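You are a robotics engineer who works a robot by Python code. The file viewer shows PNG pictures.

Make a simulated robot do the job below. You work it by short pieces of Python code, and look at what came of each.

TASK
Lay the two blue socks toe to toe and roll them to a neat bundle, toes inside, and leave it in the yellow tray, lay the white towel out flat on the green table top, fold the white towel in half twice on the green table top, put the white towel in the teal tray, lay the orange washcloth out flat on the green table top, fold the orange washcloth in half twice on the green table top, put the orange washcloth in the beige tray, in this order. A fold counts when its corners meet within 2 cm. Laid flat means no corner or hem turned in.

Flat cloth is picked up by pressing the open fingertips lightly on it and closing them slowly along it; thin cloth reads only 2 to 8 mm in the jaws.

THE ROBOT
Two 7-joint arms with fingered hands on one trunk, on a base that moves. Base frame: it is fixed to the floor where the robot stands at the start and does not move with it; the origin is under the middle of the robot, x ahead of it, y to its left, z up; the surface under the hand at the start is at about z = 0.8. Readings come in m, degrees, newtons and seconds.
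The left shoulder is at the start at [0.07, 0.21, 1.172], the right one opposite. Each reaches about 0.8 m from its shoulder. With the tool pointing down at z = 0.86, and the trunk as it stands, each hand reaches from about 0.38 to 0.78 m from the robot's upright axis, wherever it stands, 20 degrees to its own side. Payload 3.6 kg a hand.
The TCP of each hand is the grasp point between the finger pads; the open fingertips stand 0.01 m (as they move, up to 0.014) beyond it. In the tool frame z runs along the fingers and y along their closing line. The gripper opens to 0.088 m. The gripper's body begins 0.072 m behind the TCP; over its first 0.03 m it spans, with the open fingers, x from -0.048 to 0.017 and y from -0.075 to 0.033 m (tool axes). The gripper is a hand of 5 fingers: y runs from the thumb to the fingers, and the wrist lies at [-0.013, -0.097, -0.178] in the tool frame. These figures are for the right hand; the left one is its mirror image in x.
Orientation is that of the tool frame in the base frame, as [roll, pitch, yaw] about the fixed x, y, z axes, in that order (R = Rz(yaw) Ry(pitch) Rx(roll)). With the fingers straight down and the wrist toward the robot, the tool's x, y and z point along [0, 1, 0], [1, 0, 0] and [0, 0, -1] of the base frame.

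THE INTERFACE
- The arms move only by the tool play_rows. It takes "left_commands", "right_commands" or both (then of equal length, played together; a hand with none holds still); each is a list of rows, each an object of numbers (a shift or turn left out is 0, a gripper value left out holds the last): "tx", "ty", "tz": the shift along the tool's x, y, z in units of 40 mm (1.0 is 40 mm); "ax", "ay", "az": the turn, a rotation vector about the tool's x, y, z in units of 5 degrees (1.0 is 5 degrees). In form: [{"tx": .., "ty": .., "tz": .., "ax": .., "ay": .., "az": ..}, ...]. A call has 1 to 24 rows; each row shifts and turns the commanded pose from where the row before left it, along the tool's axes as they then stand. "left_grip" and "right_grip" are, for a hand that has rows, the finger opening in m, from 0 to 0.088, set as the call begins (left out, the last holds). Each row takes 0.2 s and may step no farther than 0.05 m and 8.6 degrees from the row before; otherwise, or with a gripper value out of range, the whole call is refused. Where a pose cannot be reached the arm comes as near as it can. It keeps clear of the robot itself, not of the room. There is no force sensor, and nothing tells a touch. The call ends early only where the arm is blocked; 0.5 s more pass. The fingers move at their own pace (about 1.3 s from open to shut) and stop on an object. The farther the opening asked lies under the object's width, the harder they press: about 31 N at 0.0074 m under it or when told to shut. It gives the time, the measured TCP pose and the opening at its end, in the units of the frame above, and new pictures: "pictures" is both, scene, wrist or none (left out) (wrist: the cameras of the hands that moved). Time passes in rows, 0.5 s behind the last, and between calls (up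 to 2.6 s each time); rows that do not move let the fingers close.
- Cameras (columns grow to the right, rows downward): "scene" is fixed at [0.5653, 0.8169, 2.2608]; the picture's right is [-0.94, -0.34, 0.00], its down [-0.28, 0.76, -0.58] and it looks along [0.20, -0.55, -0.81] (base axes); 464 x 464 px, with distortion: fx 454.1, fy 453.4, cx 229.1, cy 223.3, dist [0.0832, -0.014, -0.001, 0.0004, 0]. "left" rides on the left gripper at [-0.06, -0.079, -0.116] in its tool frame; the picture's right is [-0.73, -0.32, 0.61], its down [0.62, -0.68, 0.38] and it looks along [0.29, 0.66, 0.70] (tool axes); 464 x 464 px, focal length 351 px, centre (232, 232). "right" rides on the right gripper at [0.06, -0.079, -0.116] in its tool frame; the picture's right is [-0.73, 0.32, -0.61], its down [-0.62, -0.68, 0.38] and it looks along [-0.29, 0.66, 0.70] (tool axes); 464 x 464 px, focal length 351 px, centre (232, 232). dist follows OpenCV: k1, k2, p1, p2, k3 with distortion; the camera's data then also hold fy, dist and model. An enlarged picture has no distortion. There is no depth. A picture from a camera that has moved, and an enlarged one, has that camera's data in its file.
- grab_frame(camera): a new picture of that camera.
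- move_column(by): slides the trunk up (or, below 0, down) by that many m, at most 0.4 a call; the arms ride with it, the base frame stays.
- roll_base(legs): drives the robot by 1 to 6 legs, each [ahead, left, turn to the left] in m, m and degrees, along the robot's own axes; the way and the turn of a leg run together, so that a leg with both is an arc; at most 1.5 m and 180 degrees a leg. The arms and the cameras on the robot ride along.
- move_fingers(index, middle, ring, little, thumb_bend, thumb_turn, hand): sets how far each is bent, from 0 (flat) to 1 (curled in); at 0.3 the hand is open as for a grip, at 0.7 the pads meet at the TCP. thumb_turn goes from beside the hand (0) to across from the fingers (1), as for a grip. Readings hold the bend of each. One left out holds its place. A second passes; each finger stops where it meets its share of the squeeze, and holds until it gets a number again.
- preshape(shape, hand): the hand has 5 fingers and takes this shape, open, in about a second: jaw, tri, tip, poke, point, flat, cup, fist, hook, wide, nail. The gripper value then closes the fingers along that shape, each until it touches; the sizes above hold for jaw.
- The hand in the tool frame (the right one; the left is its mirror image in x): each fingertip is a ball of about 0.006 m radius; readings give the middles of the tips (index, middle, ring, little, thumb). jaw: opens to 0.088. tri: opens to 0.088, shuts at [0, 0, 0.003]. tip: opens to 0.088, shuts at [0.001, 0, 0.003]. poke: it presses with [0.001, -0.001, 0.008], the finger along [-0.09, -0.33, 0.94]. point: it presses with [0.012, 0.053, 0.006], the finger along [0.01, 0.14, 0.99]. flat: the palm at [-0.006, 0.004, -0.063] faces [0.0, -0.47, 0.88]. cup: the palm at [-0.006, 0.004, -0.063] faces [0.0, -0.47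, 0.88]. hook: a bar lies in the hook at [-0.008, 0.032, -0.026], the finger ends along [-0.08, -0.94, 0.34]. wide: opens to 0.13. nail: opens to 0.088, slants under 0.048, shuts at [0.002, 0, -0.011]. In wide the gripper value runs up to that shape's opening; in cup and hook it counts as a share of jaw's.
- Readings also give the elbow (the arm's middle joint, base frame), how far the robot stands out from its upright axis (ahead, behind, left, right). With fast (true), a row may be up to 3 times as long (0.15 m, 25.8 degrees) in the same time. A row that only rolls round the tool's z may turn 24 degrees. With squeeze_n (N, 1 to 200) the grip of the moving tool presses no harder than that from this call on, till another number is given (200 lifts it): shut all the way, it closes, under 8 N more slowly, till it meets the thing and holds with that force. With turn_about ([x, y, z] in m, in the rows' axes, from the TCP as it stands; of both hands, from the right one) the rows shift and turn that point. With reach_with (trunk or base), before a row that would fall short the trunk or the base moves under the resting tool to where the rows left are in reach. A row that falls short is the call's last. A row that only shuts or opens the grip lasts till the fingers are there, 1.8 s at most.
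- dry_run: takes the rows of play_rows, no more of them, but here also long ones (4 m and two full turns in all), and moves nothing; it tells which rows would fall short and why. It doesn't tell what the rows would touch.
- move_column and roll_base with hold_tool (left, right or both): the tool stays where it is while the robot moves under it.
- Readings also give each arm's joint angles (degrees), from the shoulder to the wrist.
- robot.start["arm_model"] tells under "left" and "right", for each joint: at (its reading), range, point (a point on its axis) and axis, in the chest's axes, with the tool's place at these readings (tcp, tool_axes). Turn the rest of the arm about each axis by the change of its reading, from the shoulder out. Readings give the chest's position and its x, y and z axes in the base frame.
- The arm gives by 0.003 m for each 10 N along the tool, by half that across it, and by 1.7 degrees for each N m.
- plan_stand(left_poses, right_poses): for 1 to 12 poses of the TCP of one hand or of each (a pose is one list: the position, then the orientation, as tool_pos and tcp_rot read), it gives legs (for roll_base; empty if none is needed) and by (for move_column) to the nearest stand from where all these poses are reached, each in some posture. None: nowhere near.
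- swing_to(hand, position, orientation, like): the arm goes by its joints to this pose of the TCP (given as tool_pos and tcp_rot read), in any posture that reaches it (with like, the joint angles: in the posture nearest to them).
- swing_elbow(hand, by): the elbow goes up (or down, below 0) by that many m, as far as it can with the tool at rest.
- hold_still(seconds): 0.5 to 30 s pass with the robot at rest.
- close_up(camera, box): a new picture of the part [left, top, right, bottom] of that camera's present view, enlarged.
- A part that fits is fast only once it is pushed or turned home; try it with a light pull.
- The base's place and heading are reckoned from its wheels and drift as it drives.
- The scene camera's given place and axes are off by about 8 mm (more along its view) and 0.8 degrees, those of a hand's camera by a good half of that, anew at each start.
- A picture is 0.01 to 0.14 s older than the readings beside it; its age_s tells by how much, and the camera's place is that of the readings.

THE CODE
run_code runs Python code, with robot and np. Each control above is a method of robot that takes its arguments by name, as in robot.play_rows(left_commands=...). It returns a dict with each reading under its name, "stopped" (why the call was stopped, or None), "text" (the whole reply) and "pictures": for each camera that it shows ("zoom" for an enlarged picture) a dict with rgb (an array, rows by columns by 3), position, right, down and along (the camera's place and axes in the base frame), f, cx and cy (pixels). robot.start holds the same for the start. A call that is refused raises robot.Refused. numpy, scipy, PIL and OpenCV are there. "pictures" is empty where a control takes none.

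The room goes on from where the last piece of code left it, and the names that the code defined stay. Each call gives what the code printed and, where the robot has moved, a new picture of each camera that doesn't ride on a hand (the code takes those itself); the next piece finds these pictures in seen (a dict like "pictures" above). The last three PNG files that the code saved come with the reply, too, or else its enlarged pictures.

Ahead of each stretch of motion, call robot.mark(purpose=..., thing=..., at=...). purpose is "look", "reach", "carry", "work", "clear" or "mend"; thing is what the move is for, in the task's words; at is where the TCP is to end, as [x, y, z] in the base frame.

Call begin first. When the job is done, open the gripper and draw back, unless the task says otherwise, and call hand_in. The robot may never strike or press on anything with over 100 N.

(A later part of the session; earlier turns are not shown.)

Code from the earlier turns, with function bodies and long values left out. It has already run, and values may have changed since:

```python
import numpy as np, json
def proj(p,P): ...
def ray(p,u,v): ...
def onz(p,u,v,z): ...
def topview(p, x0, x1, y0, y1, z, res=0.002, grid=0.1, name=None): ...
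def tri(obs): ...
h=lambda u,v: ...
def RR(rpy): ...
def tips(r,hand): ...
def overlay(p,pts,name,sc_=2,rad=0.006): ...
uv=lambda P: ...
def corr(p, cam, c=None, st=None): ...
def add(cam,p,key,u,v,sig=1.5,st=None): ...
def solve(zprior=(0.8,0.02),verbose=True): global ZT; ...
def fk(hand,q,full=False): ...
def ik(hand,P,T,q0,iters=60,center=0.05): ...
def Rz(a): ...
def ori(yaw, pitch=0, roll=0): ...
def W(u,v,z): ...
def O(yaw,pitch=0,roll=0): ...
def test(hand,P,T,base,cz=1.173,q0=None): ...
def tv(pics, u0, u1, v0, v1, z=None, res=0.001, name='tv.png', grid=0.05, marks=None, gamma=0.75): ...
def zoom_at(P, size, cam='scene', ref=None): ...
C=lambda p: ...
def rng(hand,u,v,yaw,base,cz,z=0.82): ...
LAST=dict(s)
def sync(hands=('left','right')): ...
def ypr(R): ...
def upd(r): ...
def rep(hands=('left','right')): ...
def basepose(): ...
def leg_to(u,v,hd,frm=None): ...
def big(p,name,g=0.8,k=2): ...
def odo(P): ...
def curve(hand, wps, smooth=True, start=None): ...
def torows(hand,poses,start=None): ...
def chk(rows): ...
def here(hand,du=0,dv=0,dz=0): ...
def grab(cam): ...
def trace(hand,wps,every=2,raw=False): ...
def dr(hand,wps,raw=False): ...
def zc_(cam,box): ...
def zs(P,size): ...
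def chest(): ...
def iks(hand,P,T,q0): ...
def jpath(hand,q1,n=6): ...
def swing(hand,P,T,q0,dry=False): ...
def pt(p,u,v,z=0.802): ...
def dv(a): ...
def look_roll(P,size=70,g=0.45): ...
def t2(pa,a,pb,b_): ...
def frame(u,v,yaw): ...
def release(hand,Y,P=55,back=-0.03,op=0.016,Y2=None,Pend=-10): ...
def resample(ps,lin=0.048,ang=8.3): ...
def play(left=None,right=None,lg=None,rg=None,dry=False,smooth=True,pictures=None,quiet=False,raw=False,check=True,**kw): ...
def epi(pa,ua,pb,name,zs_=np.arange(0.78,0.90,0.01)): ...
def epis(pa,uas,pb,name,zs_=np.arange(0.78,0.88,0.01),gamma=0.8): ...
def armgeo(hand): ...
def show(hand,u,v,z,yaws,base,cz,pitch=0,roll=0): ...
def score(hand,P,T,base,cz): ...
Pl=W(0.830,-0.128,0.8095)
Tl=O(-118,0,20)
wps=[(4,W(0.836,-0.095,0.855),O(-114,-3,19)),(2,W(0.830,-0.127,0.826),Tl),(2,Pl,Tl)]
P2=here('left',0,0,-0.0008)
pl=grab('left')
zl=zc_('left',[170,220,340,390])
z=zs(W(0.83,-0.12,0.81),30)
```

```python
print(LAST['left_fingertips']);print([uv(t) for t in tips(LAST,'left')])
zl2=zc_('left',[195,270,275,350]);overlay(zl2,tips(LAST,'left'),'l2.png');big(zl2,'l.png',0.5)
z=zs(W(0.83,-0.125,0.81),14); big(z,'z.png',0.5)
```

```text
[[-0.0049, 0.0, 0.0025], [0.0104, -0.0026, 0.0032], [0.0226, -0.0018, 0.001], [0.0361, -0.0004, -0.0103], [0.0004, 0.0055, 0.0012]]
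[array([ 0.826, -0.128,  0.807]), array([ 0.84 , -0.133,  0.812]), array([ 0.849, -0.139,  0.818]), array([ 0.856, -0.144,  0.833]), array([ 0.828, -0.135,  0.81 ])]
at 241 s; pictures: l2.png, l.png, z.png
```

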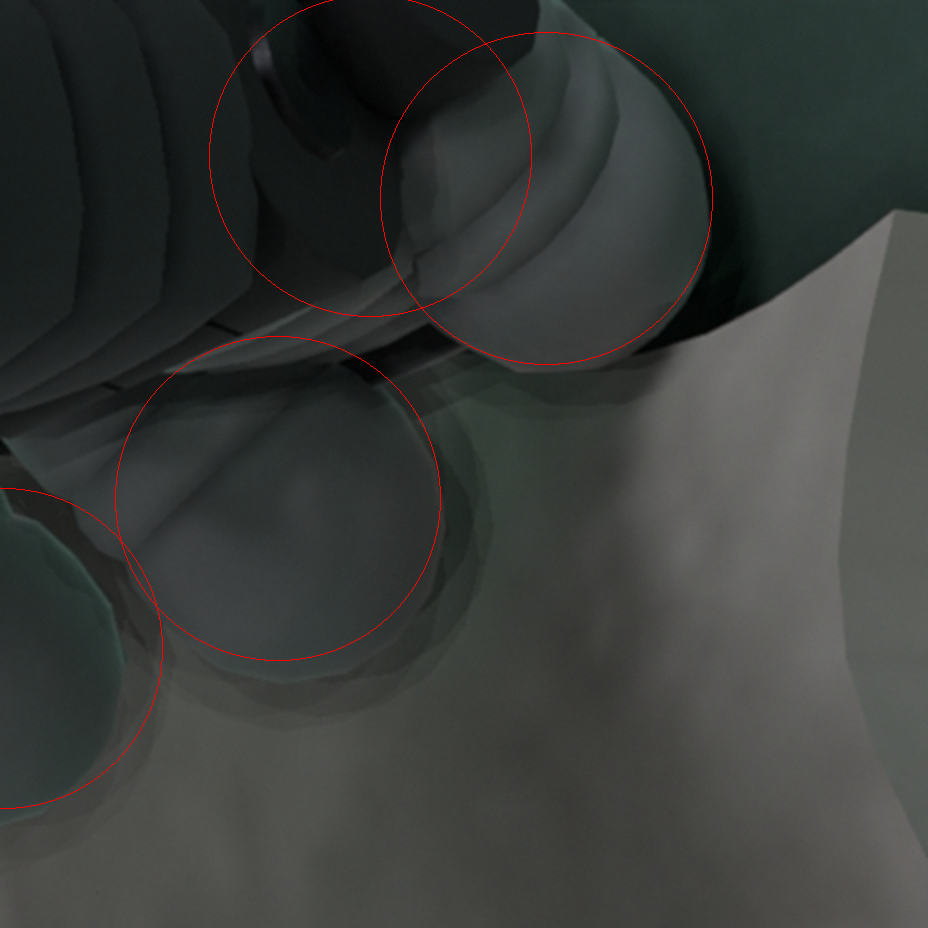

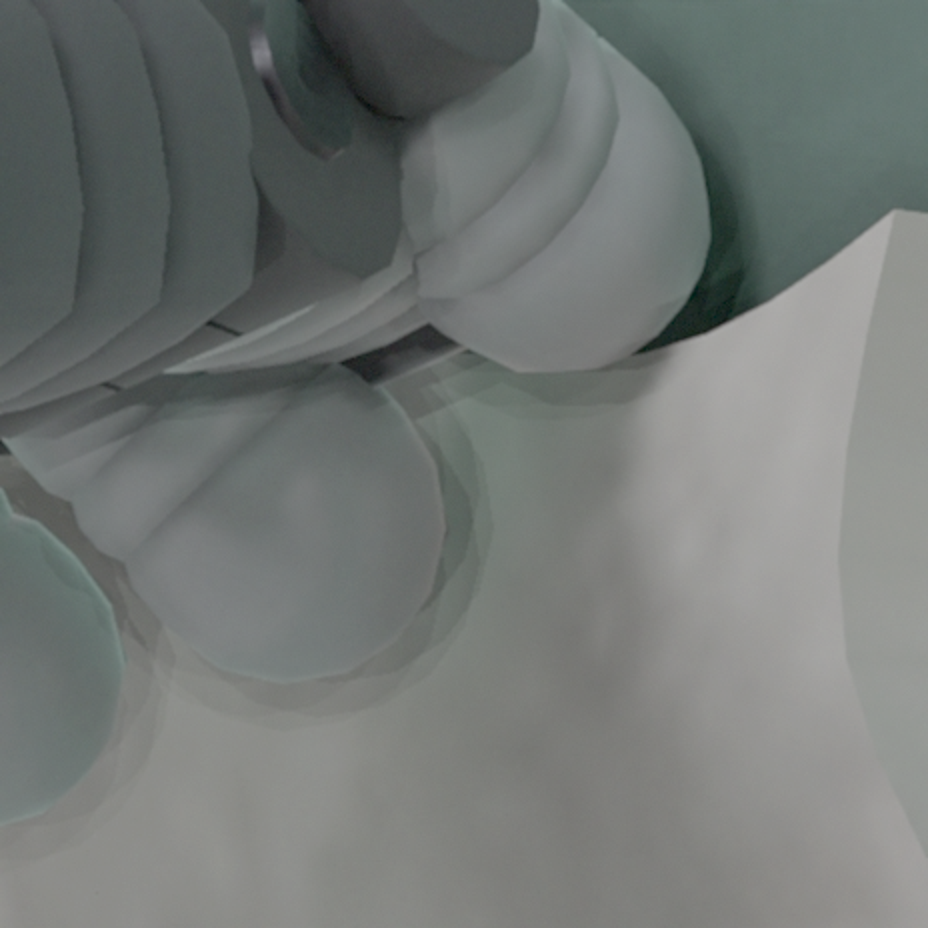

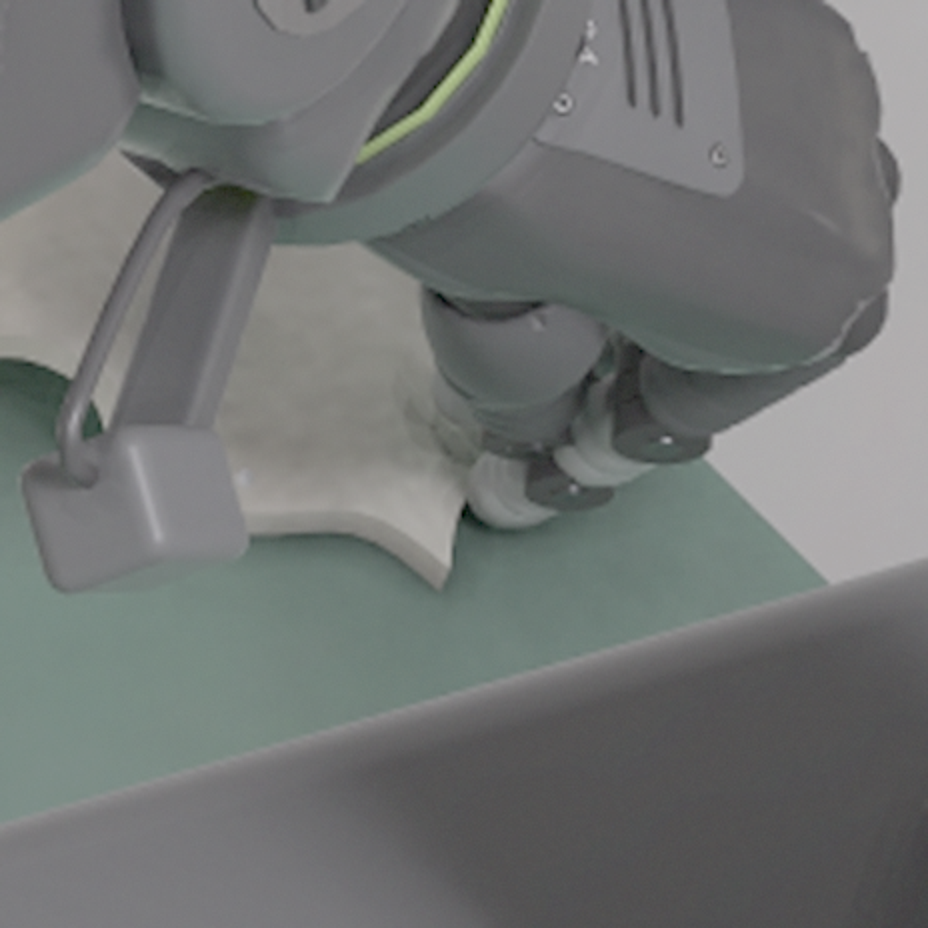

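```python
Pl=W(0.847,-0.117,0.808); Tl=O(-114,-3,16)
robot.mark(purpose='mend',thing='white towel',at=[float(x) for x in Pl])
wps=[(2,W(0.832,-0.128,0.822),O(-117,-1,19)),(2,W(0.847,-0.117,0.822),Tl),(2,Pl,Tl)]
print(dr('left',wps))
play(left=wps,lg=0.024)
pl=grab('left');big(pl,'l.png')
z=zs(W(0.84,-0.12,0.81),30); big(z,'z.png')
```

```text
every row is in reach
t 242.7 stopped None base [ 0.402  0.222 -9.1  ] chest z 1.1676
  left [ 0.8464 -0.1178  0.8131] [-113.9   -2.9   16. ] err mm [-0.6 -0.8  5.1] w 0.025 q [65, -18, -89, 42, 92, -41, -61] elb [0.739 0.255 1.052] bend [0.6, 0.59, 0.59, 0.59, 0.59, 1.0] tipz [0.8095 0.8137 0.8207 0.8331 0.8112]
at 243 s; pictures: scene, l.png, z.png
```

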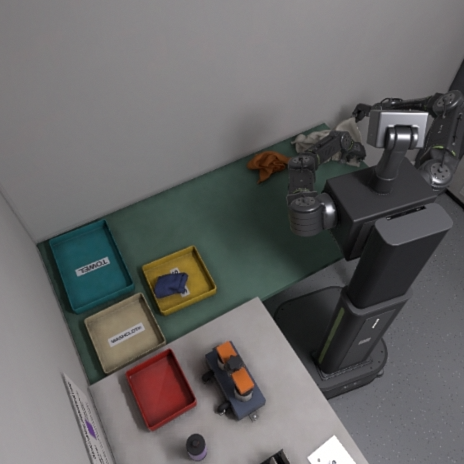

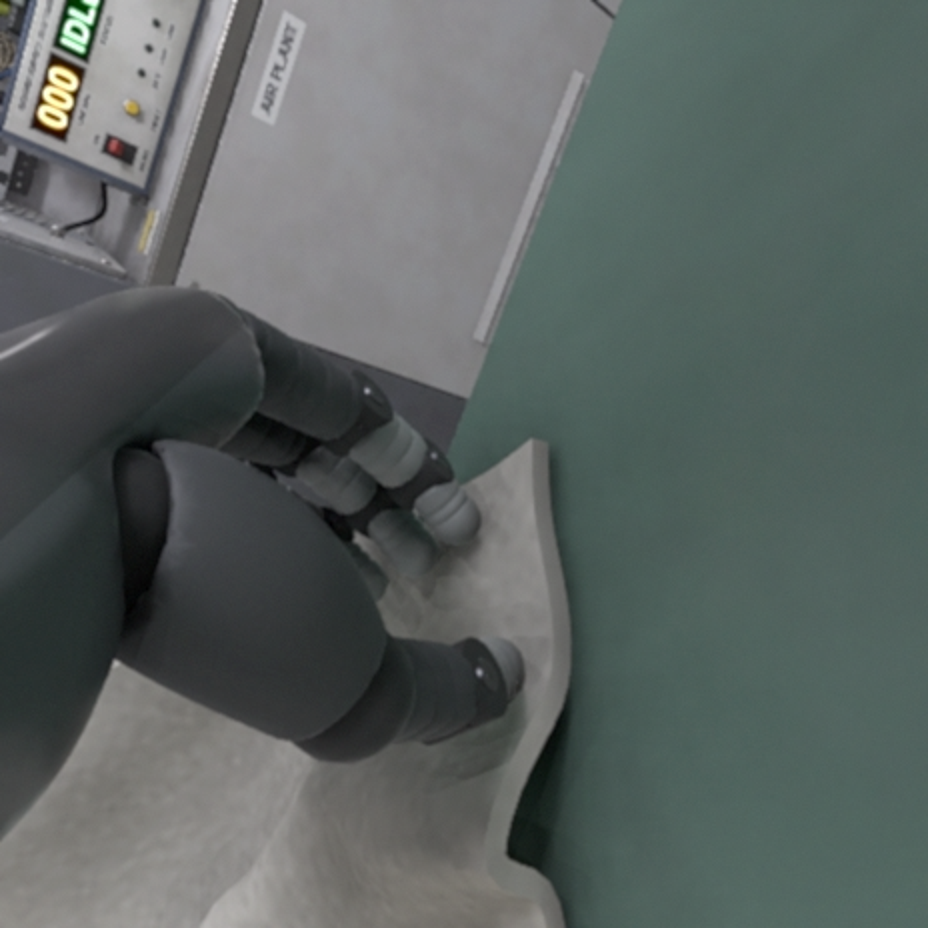

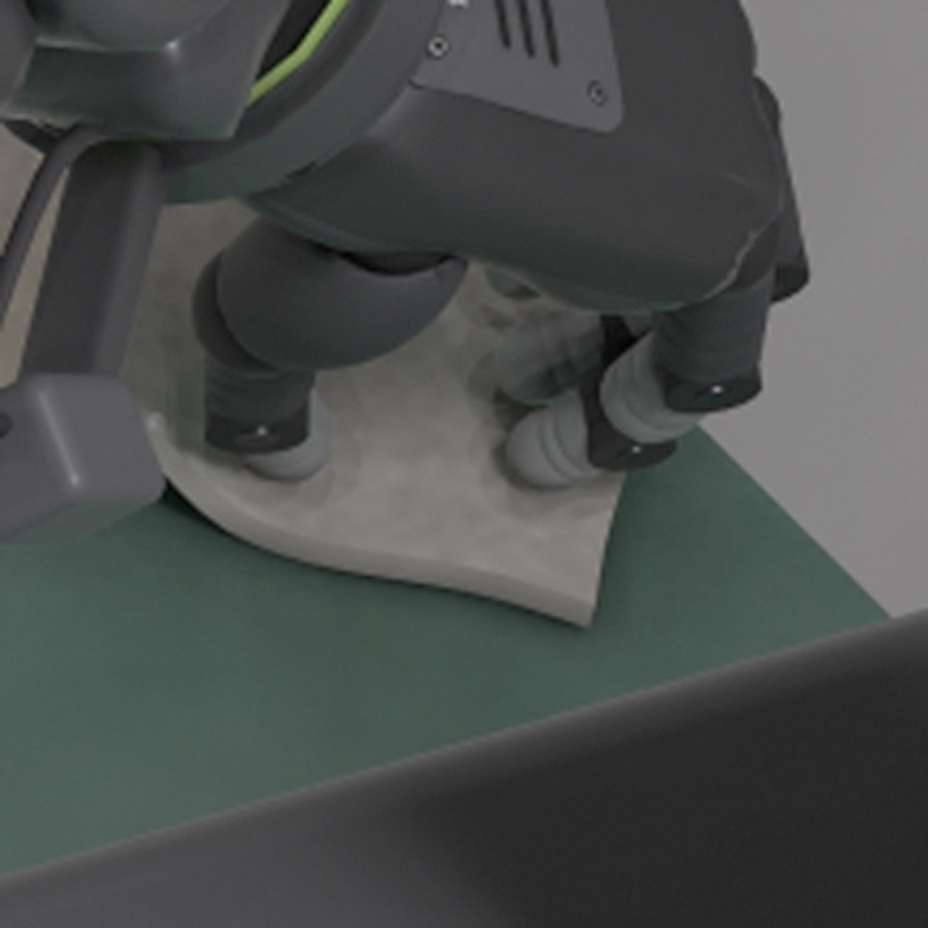

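```python
P2=here('left',0,0,0.001)
play(left=[(6,P2,Tl)],lg=0,squeeze_n=14)
print(LAST['left_fingertips'])
pl=grab('left');zl=zc_('left',[150,200,340,390]);big(zl,'l.png')
z=zs(W(0.84,-0.12,0.81),30); big(z,'z.png')
```

```text
t 244.6 stopped None base [ 0.402  0.222 -9.1  ] chest z 1.1674
  left [ 0.8463 -0.1173  0.8131] [-113.9   -3.    16. ] err mm [-0.7 -0.3  4.1] w 0.0 q [65, -18, -89, 43, 92, -41, -61] elb [0.741 0.254 1.048] bend [0.61, 0.71, 0.72, 0.72, 0.32, 1.0] tipz [0.8095 0.812  0.8197 0.8327 0.8097]
[[-0.0053, 0.0167, 0.0031], [0.009, 0.0009, 0.0038], [0.0232, -0.0013, -0.0003], [0.036, -0.0001, -0.0101], [0.0019, -0.0046, 0.0038]]
at 245 s; pictures: scene, l.png, z.png
```

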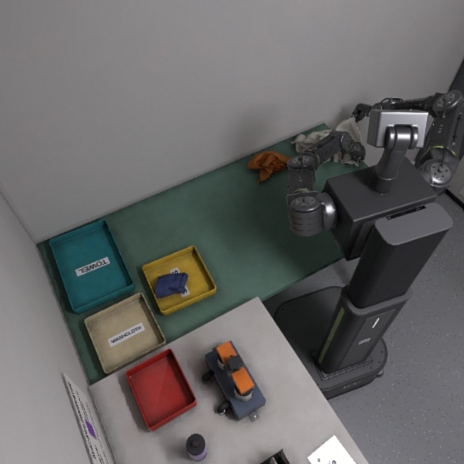

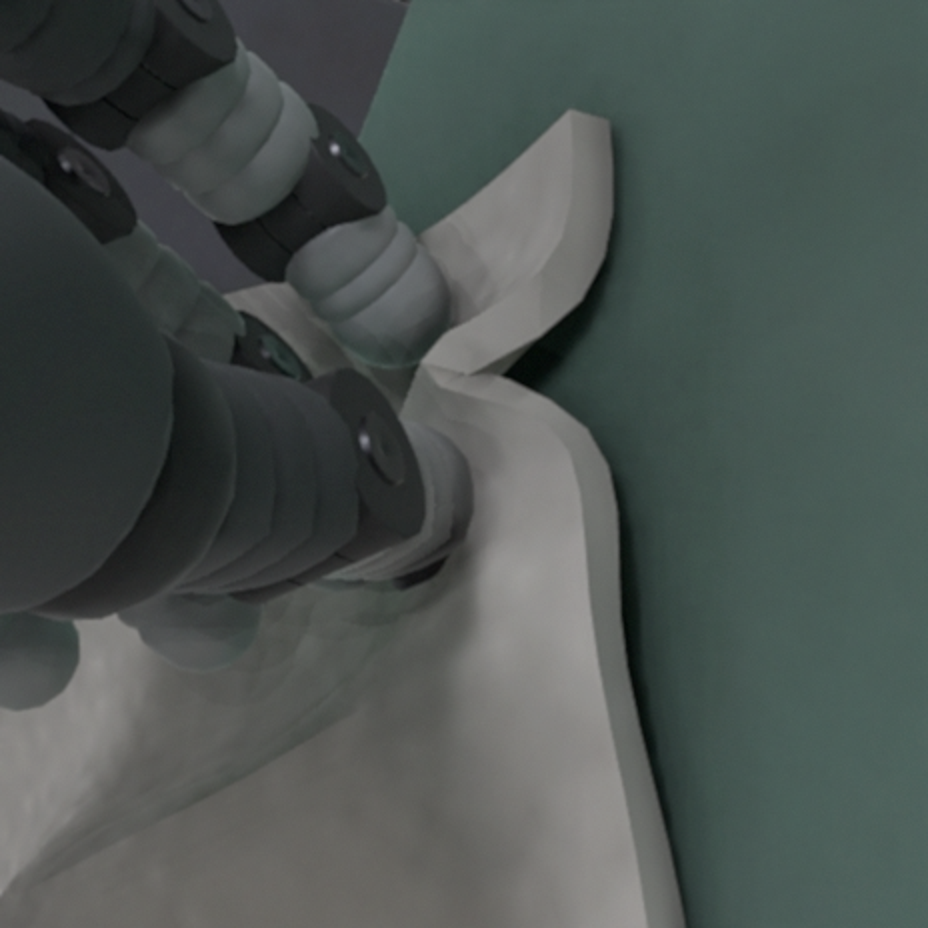

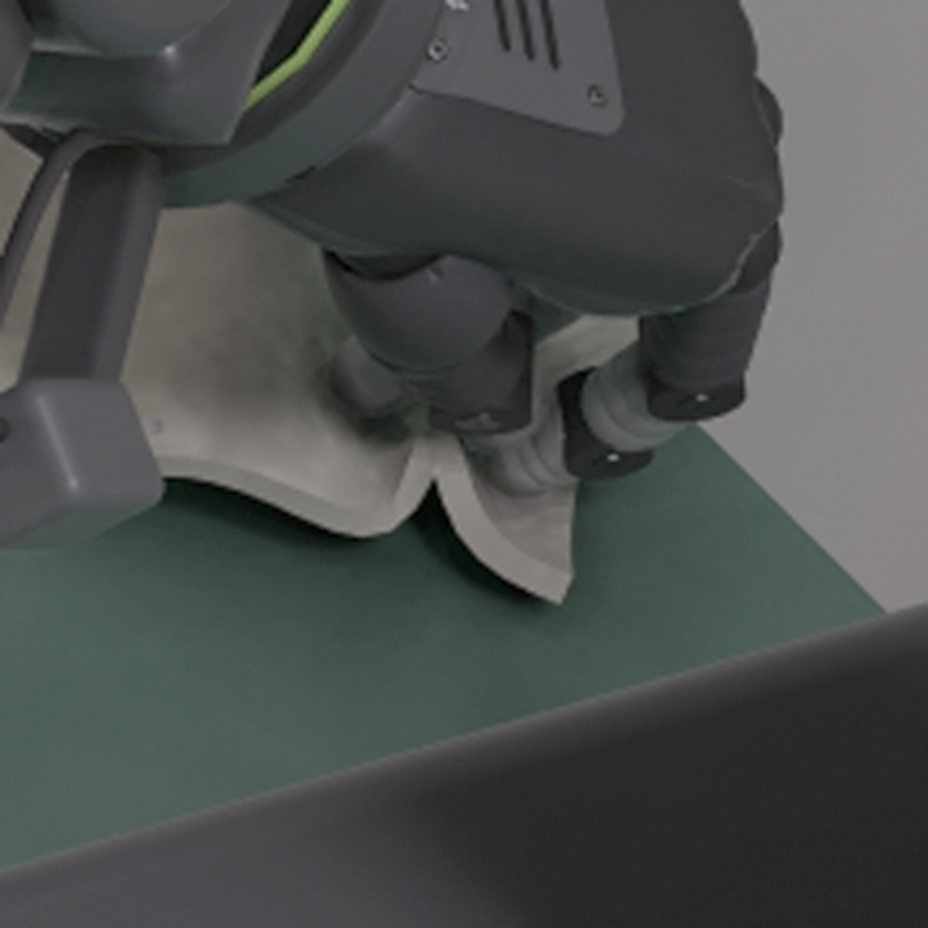

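```python
robot.mark(purpose='work',thing='white towel',at=[float(x) for x in here('left',0,0,0.03)])
play(left=[(3,here('left',0,0,0.005),Tl),(3,here('left',-0.005,0.005,0.03),Tl)])
print(LAST['left_fingertips'])
pl=grab('left');zl=zc_('left',[150,200,340,390]);big(zl,'l.png')
z=zs(W(0.84,-0.12,0.83),40); big(z,'z.png')
```

```text
t 247.2 stopped None base [ 0.402  0.222 -9.1  ] chest z 1.1674
  left [ 0.8422 -0.1114  0.8396] [-113.9   -2.8   16. ] err mm [0.2 0.6 0.6] w 0.0 q [69, -14, -90, 53, 89, -42, -52] elb [0.754 0.275 1.063] bend [0.66, 0.74, 0.71, 0.71, 0.7, 1.0] tipz [0.8374 0.8419 0.8459 0.8593 0.8432]
[[-0.0058, 0.0115, 0.0012], [0.0093, -0.0032, 0.0001], [0.0232, 0.0017, 0.0002], [0.0356, 0.0033, -0.0101], [0.0003, 0.0117, -0.0031]]
at 247 s; pictures: scene, l.png, z.png
```

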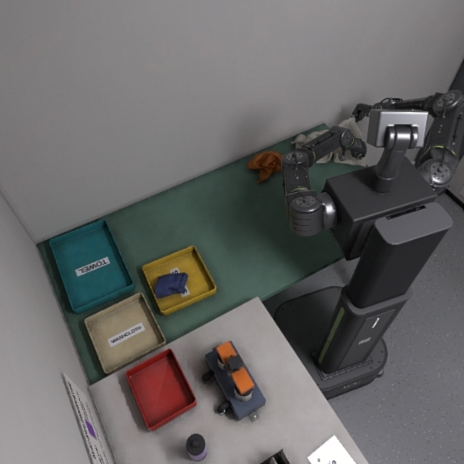

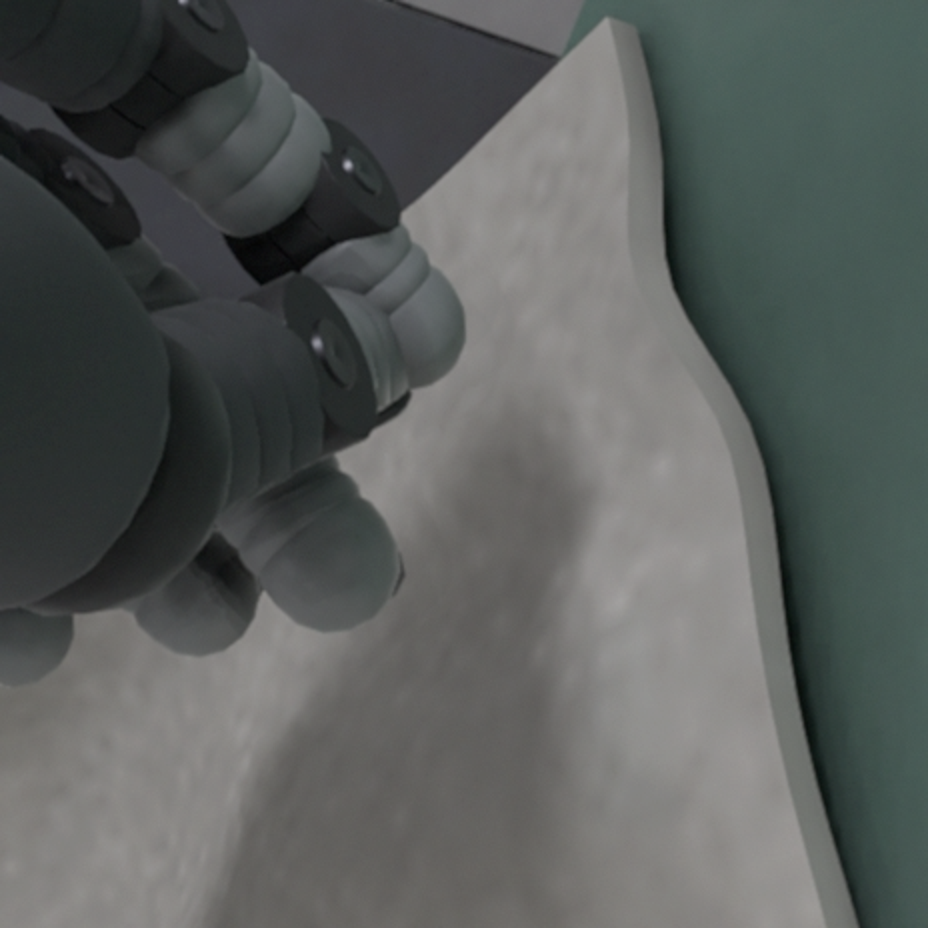

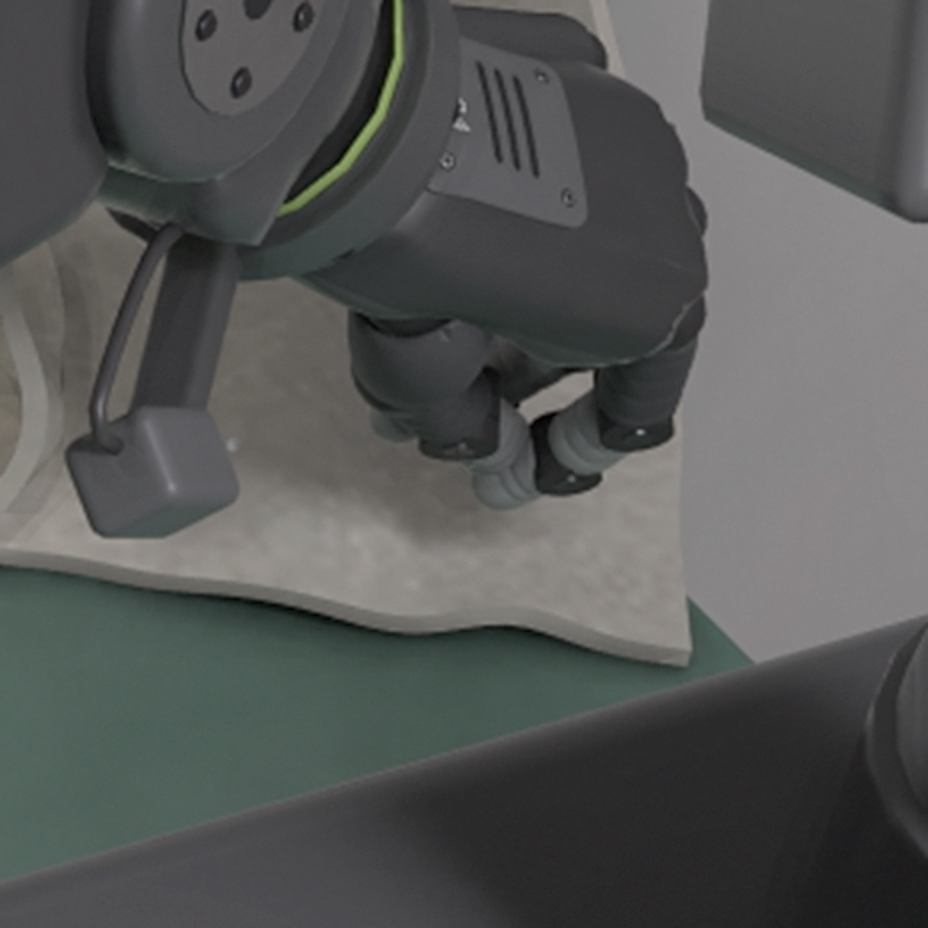

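```python
z2=zs(W(0.86,-0.13,0.80),60); big(z2,'z.png')
pl=grab('left');big(pl,'l.png')
tv([z2],0.74,1.0,-0.24,0.02,z=0.803,res=0.0003,grid=0.02,name='tv.png')
pr=grab('right')
```

```text
at 247 s; pictures: z.png, l.png, tv.png
```

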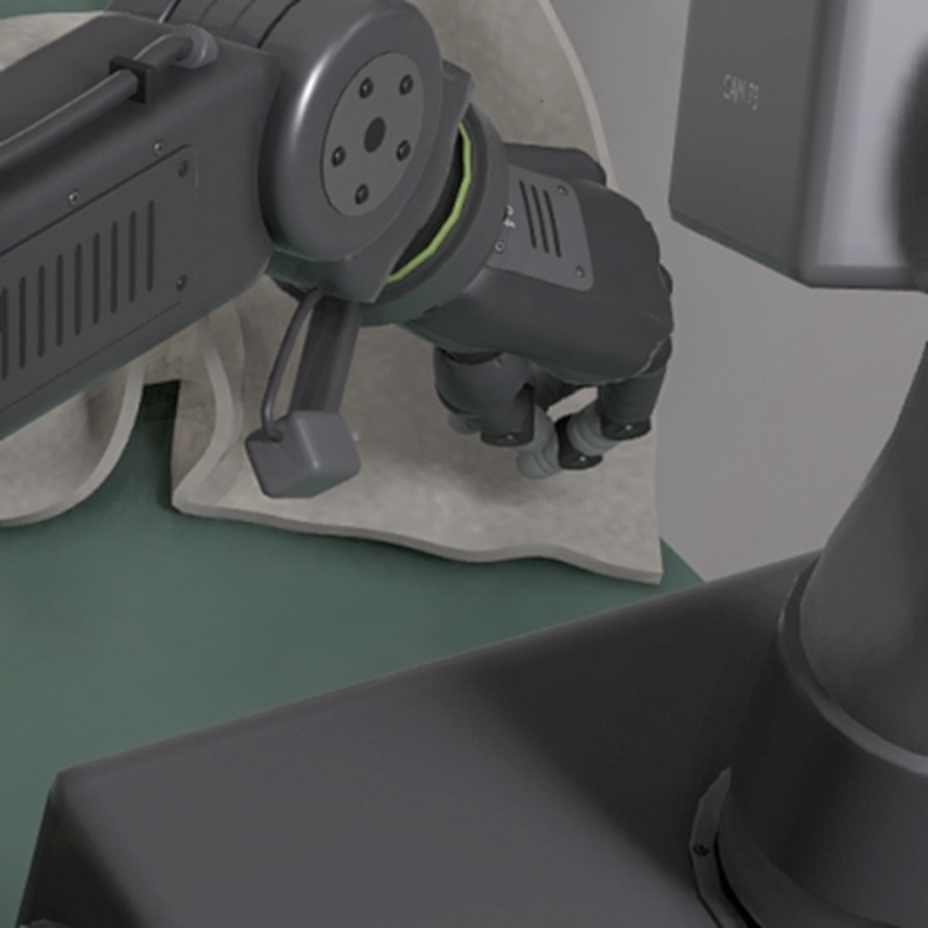

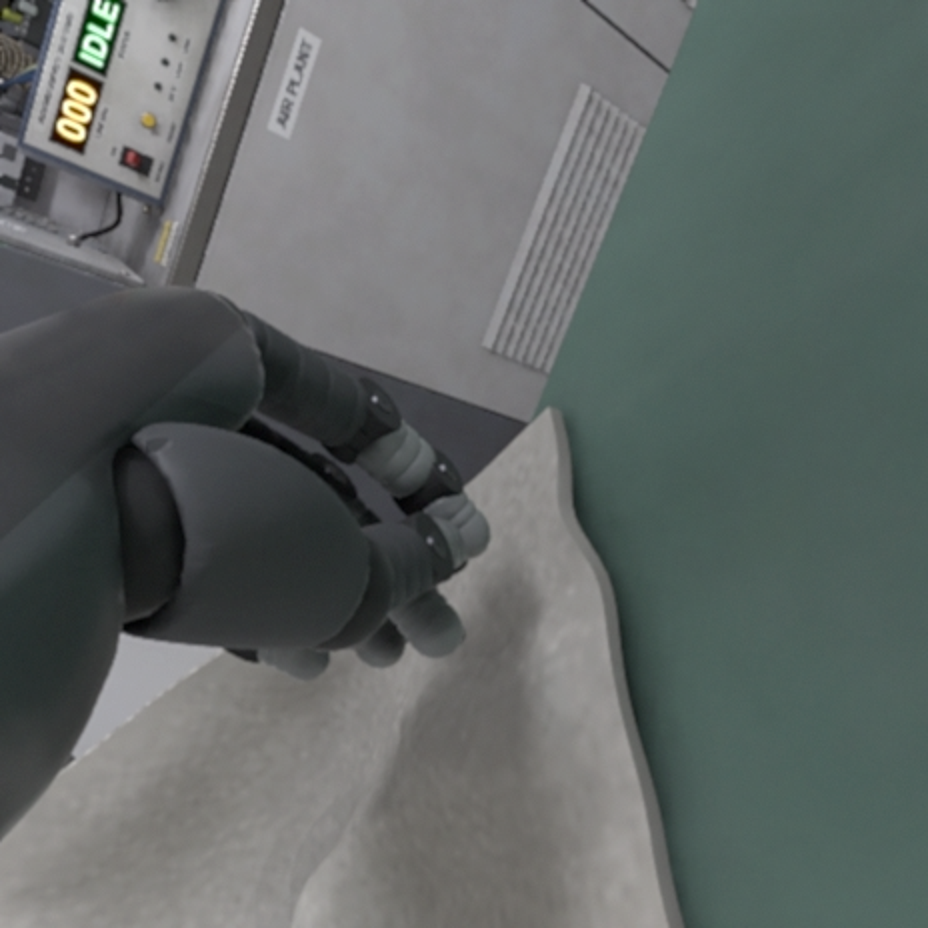

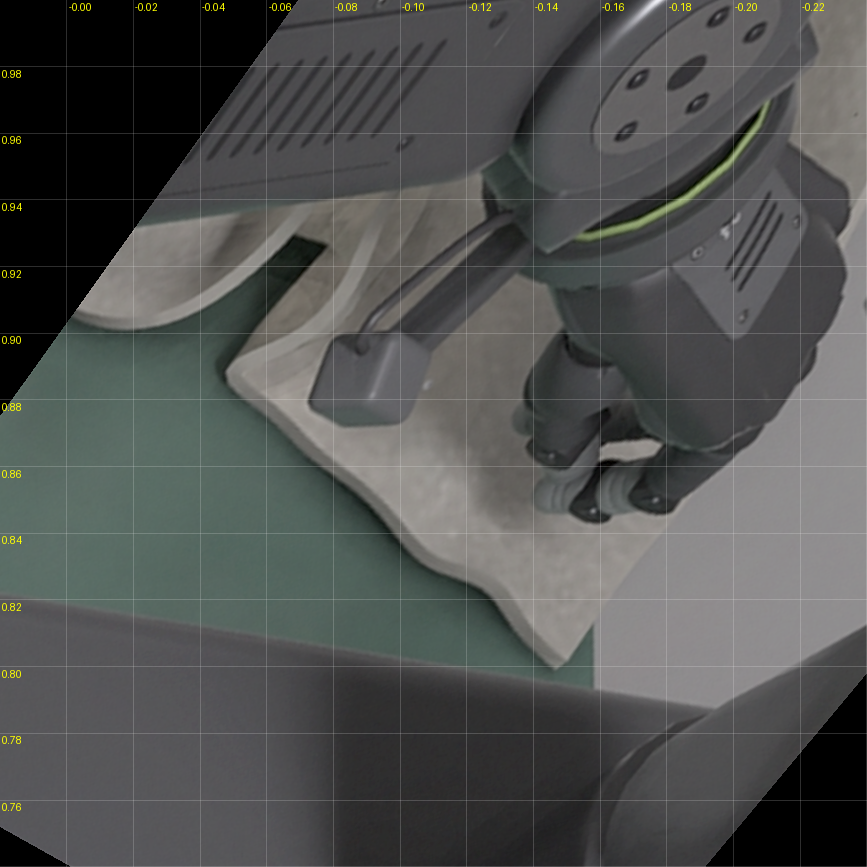

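```python
Pl=W(0.840,-0.125,0.8115)
for yaw,roll in ((-118,12),(-118,15),(-120,18),(-114,15)):
    Tl=O(yaw,-2,roll)
    wps=[(4,W(0.840,-0.122,0.828),Tl),(2,Pl,Tl)]
    print(yaw,roll,dr('left',wps)[:100],[uv(Pl+Tl@np.array(t)) for t in ([-0.005,0.029,0.003],[0.009,0.029,0.003],[0,-0.029,0.002])])
```

```text
-118 12 left hand would fall short: row 5, 6 (row 5: the arm would meet the robot's body; short by 0.007 m a [array([ 0.822, -0.149,  0.809]), array([ 0.834, -0.155,  0.811]), array([ 0.854, -0.1  ,  0.809])]
-118 15 left hand would fall short: row 6 (row 6: the arm would meet the robot's body; short by 0.005 m and  [array([ 0.823, -0.149,  0.808]), array([ 0.834, -0.155,  0.812]), array([ 0.854, -0.1  ,  0.809])]
-120 18 every row is in reach [array([ 0.822, -0.148,  0.808]), array([ 0.833, -0.155,  0.812]), array([ 0.855, -0.1  ,  0.809])]
-114 15 every row is in reach [array([ 0.824, -0.15 ,  0.808]), array([ 0.837, -0.155,  0.812]), array([ 0.852, -0.099,  0.809])]
at 247 s; pictures: scene
```

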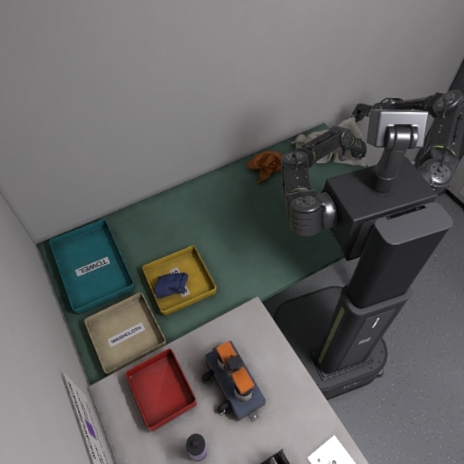

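```python
Tl=O(-120,-1.5,18)
robot.mark(purpose='mend',thing='white towel',at=[float(x) for x in Pl])
play(left=[(4,W(0.840,-0.124,0.826),Tl),(2,Pl,Tl)],lg=0.045)
pl=grab('left');big(pl,'l0.png')
print(LAST['left_fingertips'])
```

```text
t 248.9 stopped None base [ 0.402  0.222 -9.1  ] chest z 1.1685
  left [ 0.8389 -0.1265  0.8135] [-119.7   -1.5   17.7] err mm [-1.1 -1.5  2. ] w 0.0446 q [65, -21, -87, 39, 93, -44, -70] elb [0.73  0.24  1.051] bend [0.5, 0.5, 0.49, 0.5, 0.49, 1.0] tipz [0.8109 0.8137 0.8212 0.8349 0.81  ]
[[-0.0051, 0.0276, 0.0018], [0.01, 0.0283, 0.0037], [0.023, 0.0292, 0.0], [0.0361, 0.0309, -0.0101], [0.0008, -0.0291, 0.0032]]
at 249 s; pictures: scene, l0.png
```

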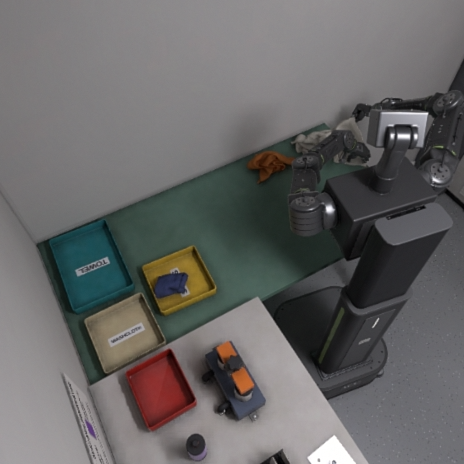

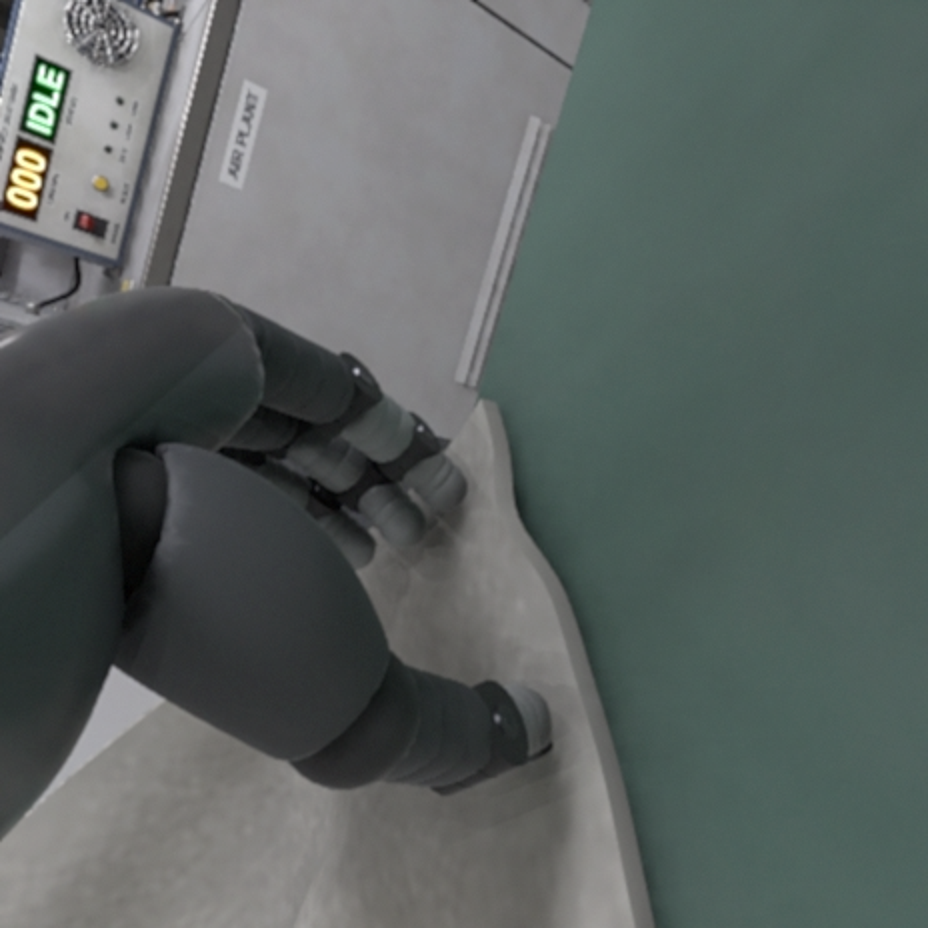

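```python
P2=here('left',0,0,-0.0007)
play(left=[(9,P2,Tl)],lg=0,squeeze_n=7)
print(LAST['left_fingertips'])
pl=grab('left');zl=zc_('left',[150,190,350,390]);big(zl,'l.png')
z=zs(W(0.84,-0.12,0.81),30); big(z,'z.png')
```

```text
t 251.4 stopped None base [ 0.402  0.222 -9.1  ] chest z 1.1684
  left [ 0.8382 -0.1277  0.8155] [-119.9   -1.6   17.9] err mm [-1.8 -2.7  4.7] w 0.0 q [65, -21, -87, 39, 92, -44, -69] elb [0.733 0.241 1.053] bend [0.69, 0.71, 0.72, 0.72, 0.7, 1.0] tipz [0.8105 0.8138 0.8226 0.8356 0.8122]
[[-0.0047, 0.0069, 0.0039], [0.009, 0.0011, 0.0047], [0.0234, -0.0026, 0.0], [0.0344, 0.0018, -0.01], [0.001, -0.0112, 0.0035]]
at 251 s; pictures: scene, l.png, z.png
```

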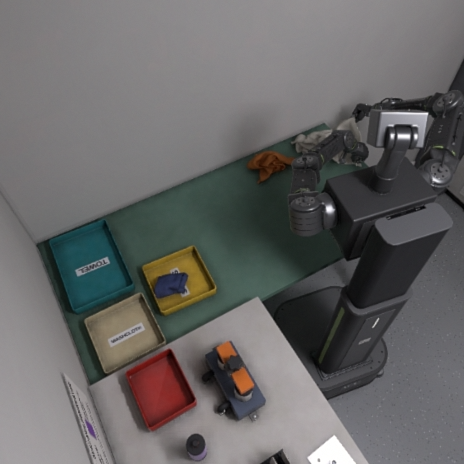

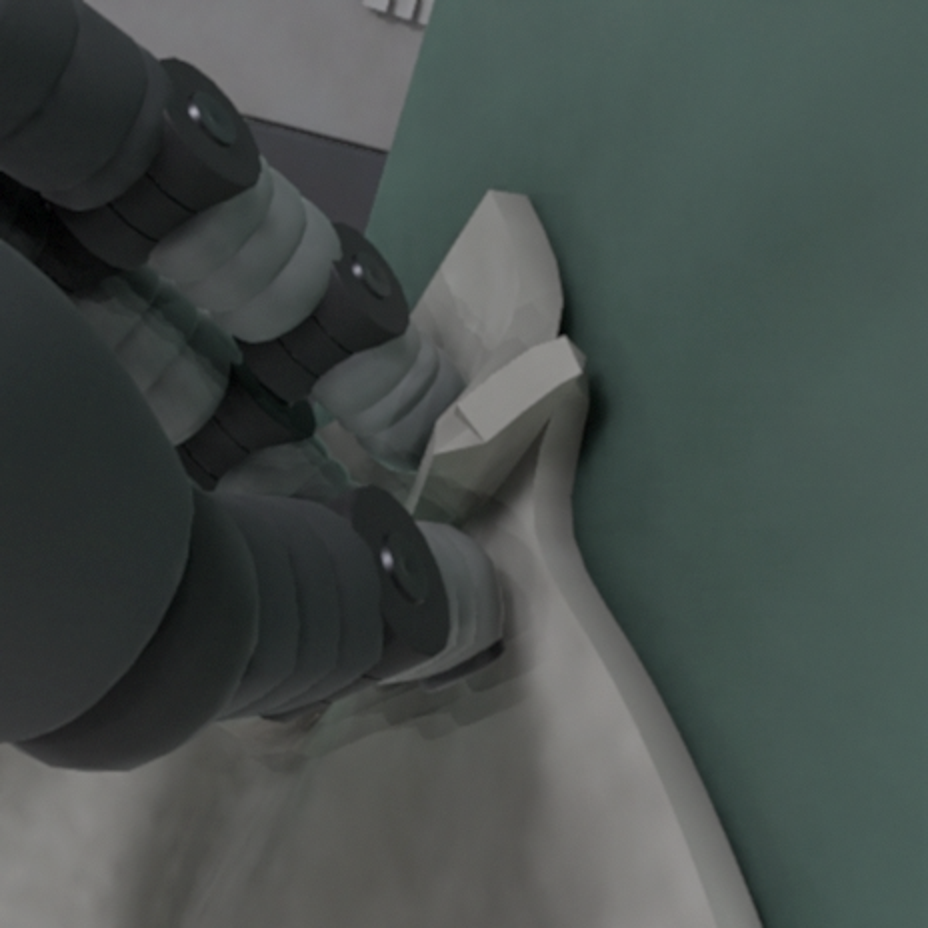

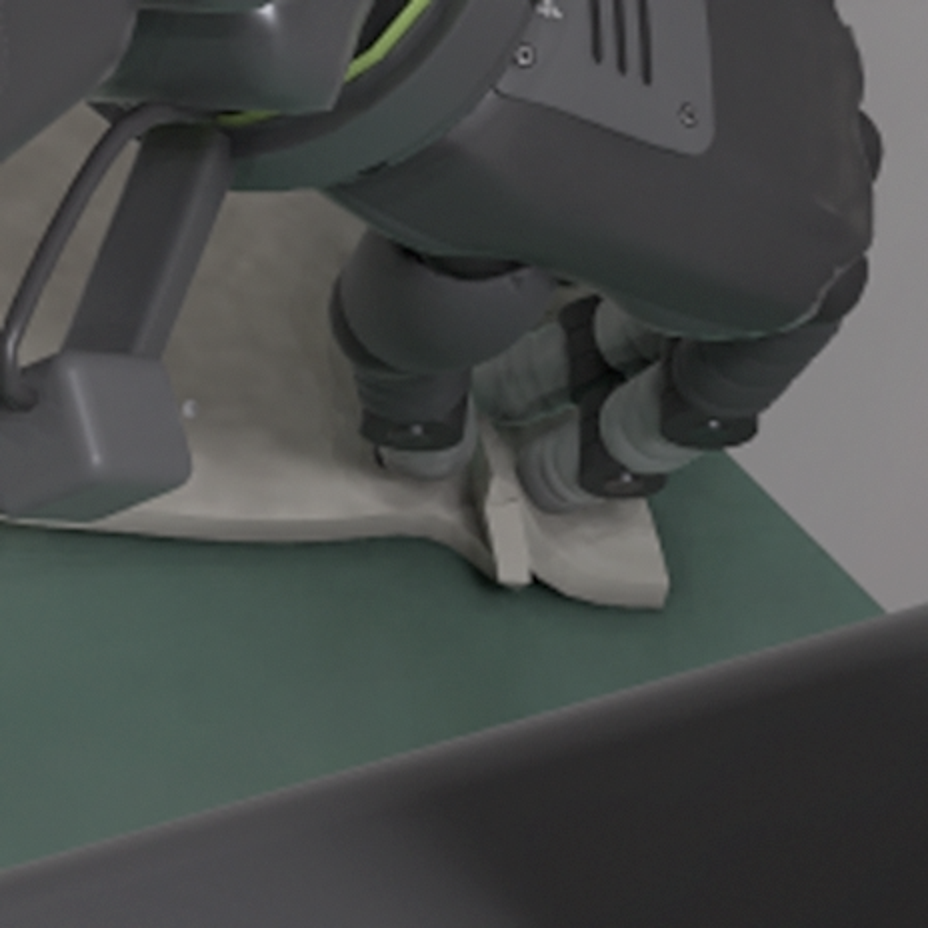

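```python
robot.mark(purpose='work',thing='white towel',at=[float(x) for x in here('left',-0.012,0.02,0.04)])
play(left=[(2,here('left',0,0,0.001),Tl),(2,here('left',0,0,0.008),Tl),(3,here('left',-0.012,0.02,0.04),Tl)],lg=0,squeeze_n=14)
print(LAST['left_fingertips'])
pl=grab('left');zl=zc_('left',[150,190,350,390]);big(zl,'l.png')
z=zs(W(0.84,-0.12,0.83),50); big(z,'z.png')
```

```text
t 253.5 stopped None base [ 0.402  0.222 -9.1  ] chest z 1.1677
  left [ 0.8277 -0.1053  0.8522] [-119.9   -1.3   17.8] err mm [-0.3 -0.3  1.4] w 0.0 q [69, -11, -89, 59, 87, -45, -54] elb [0.764 0.285 1.065] bend [0.7, 0.73, 0.72, 0.72, 0.71, 1.0] tipz [0.8483 0.8517 0.8593 0.8723 0.8502]
[[-0.0061, 0.0049, 0.0022], [0.0069, -0.0032, 0.0027], [0.0234, -0.0026, 0.0], [0.0344, 0.0018, -0.01], [0.0003, -0.0066, 0.002]]
at 254 s; pictures: scene, l.png, z.png
```

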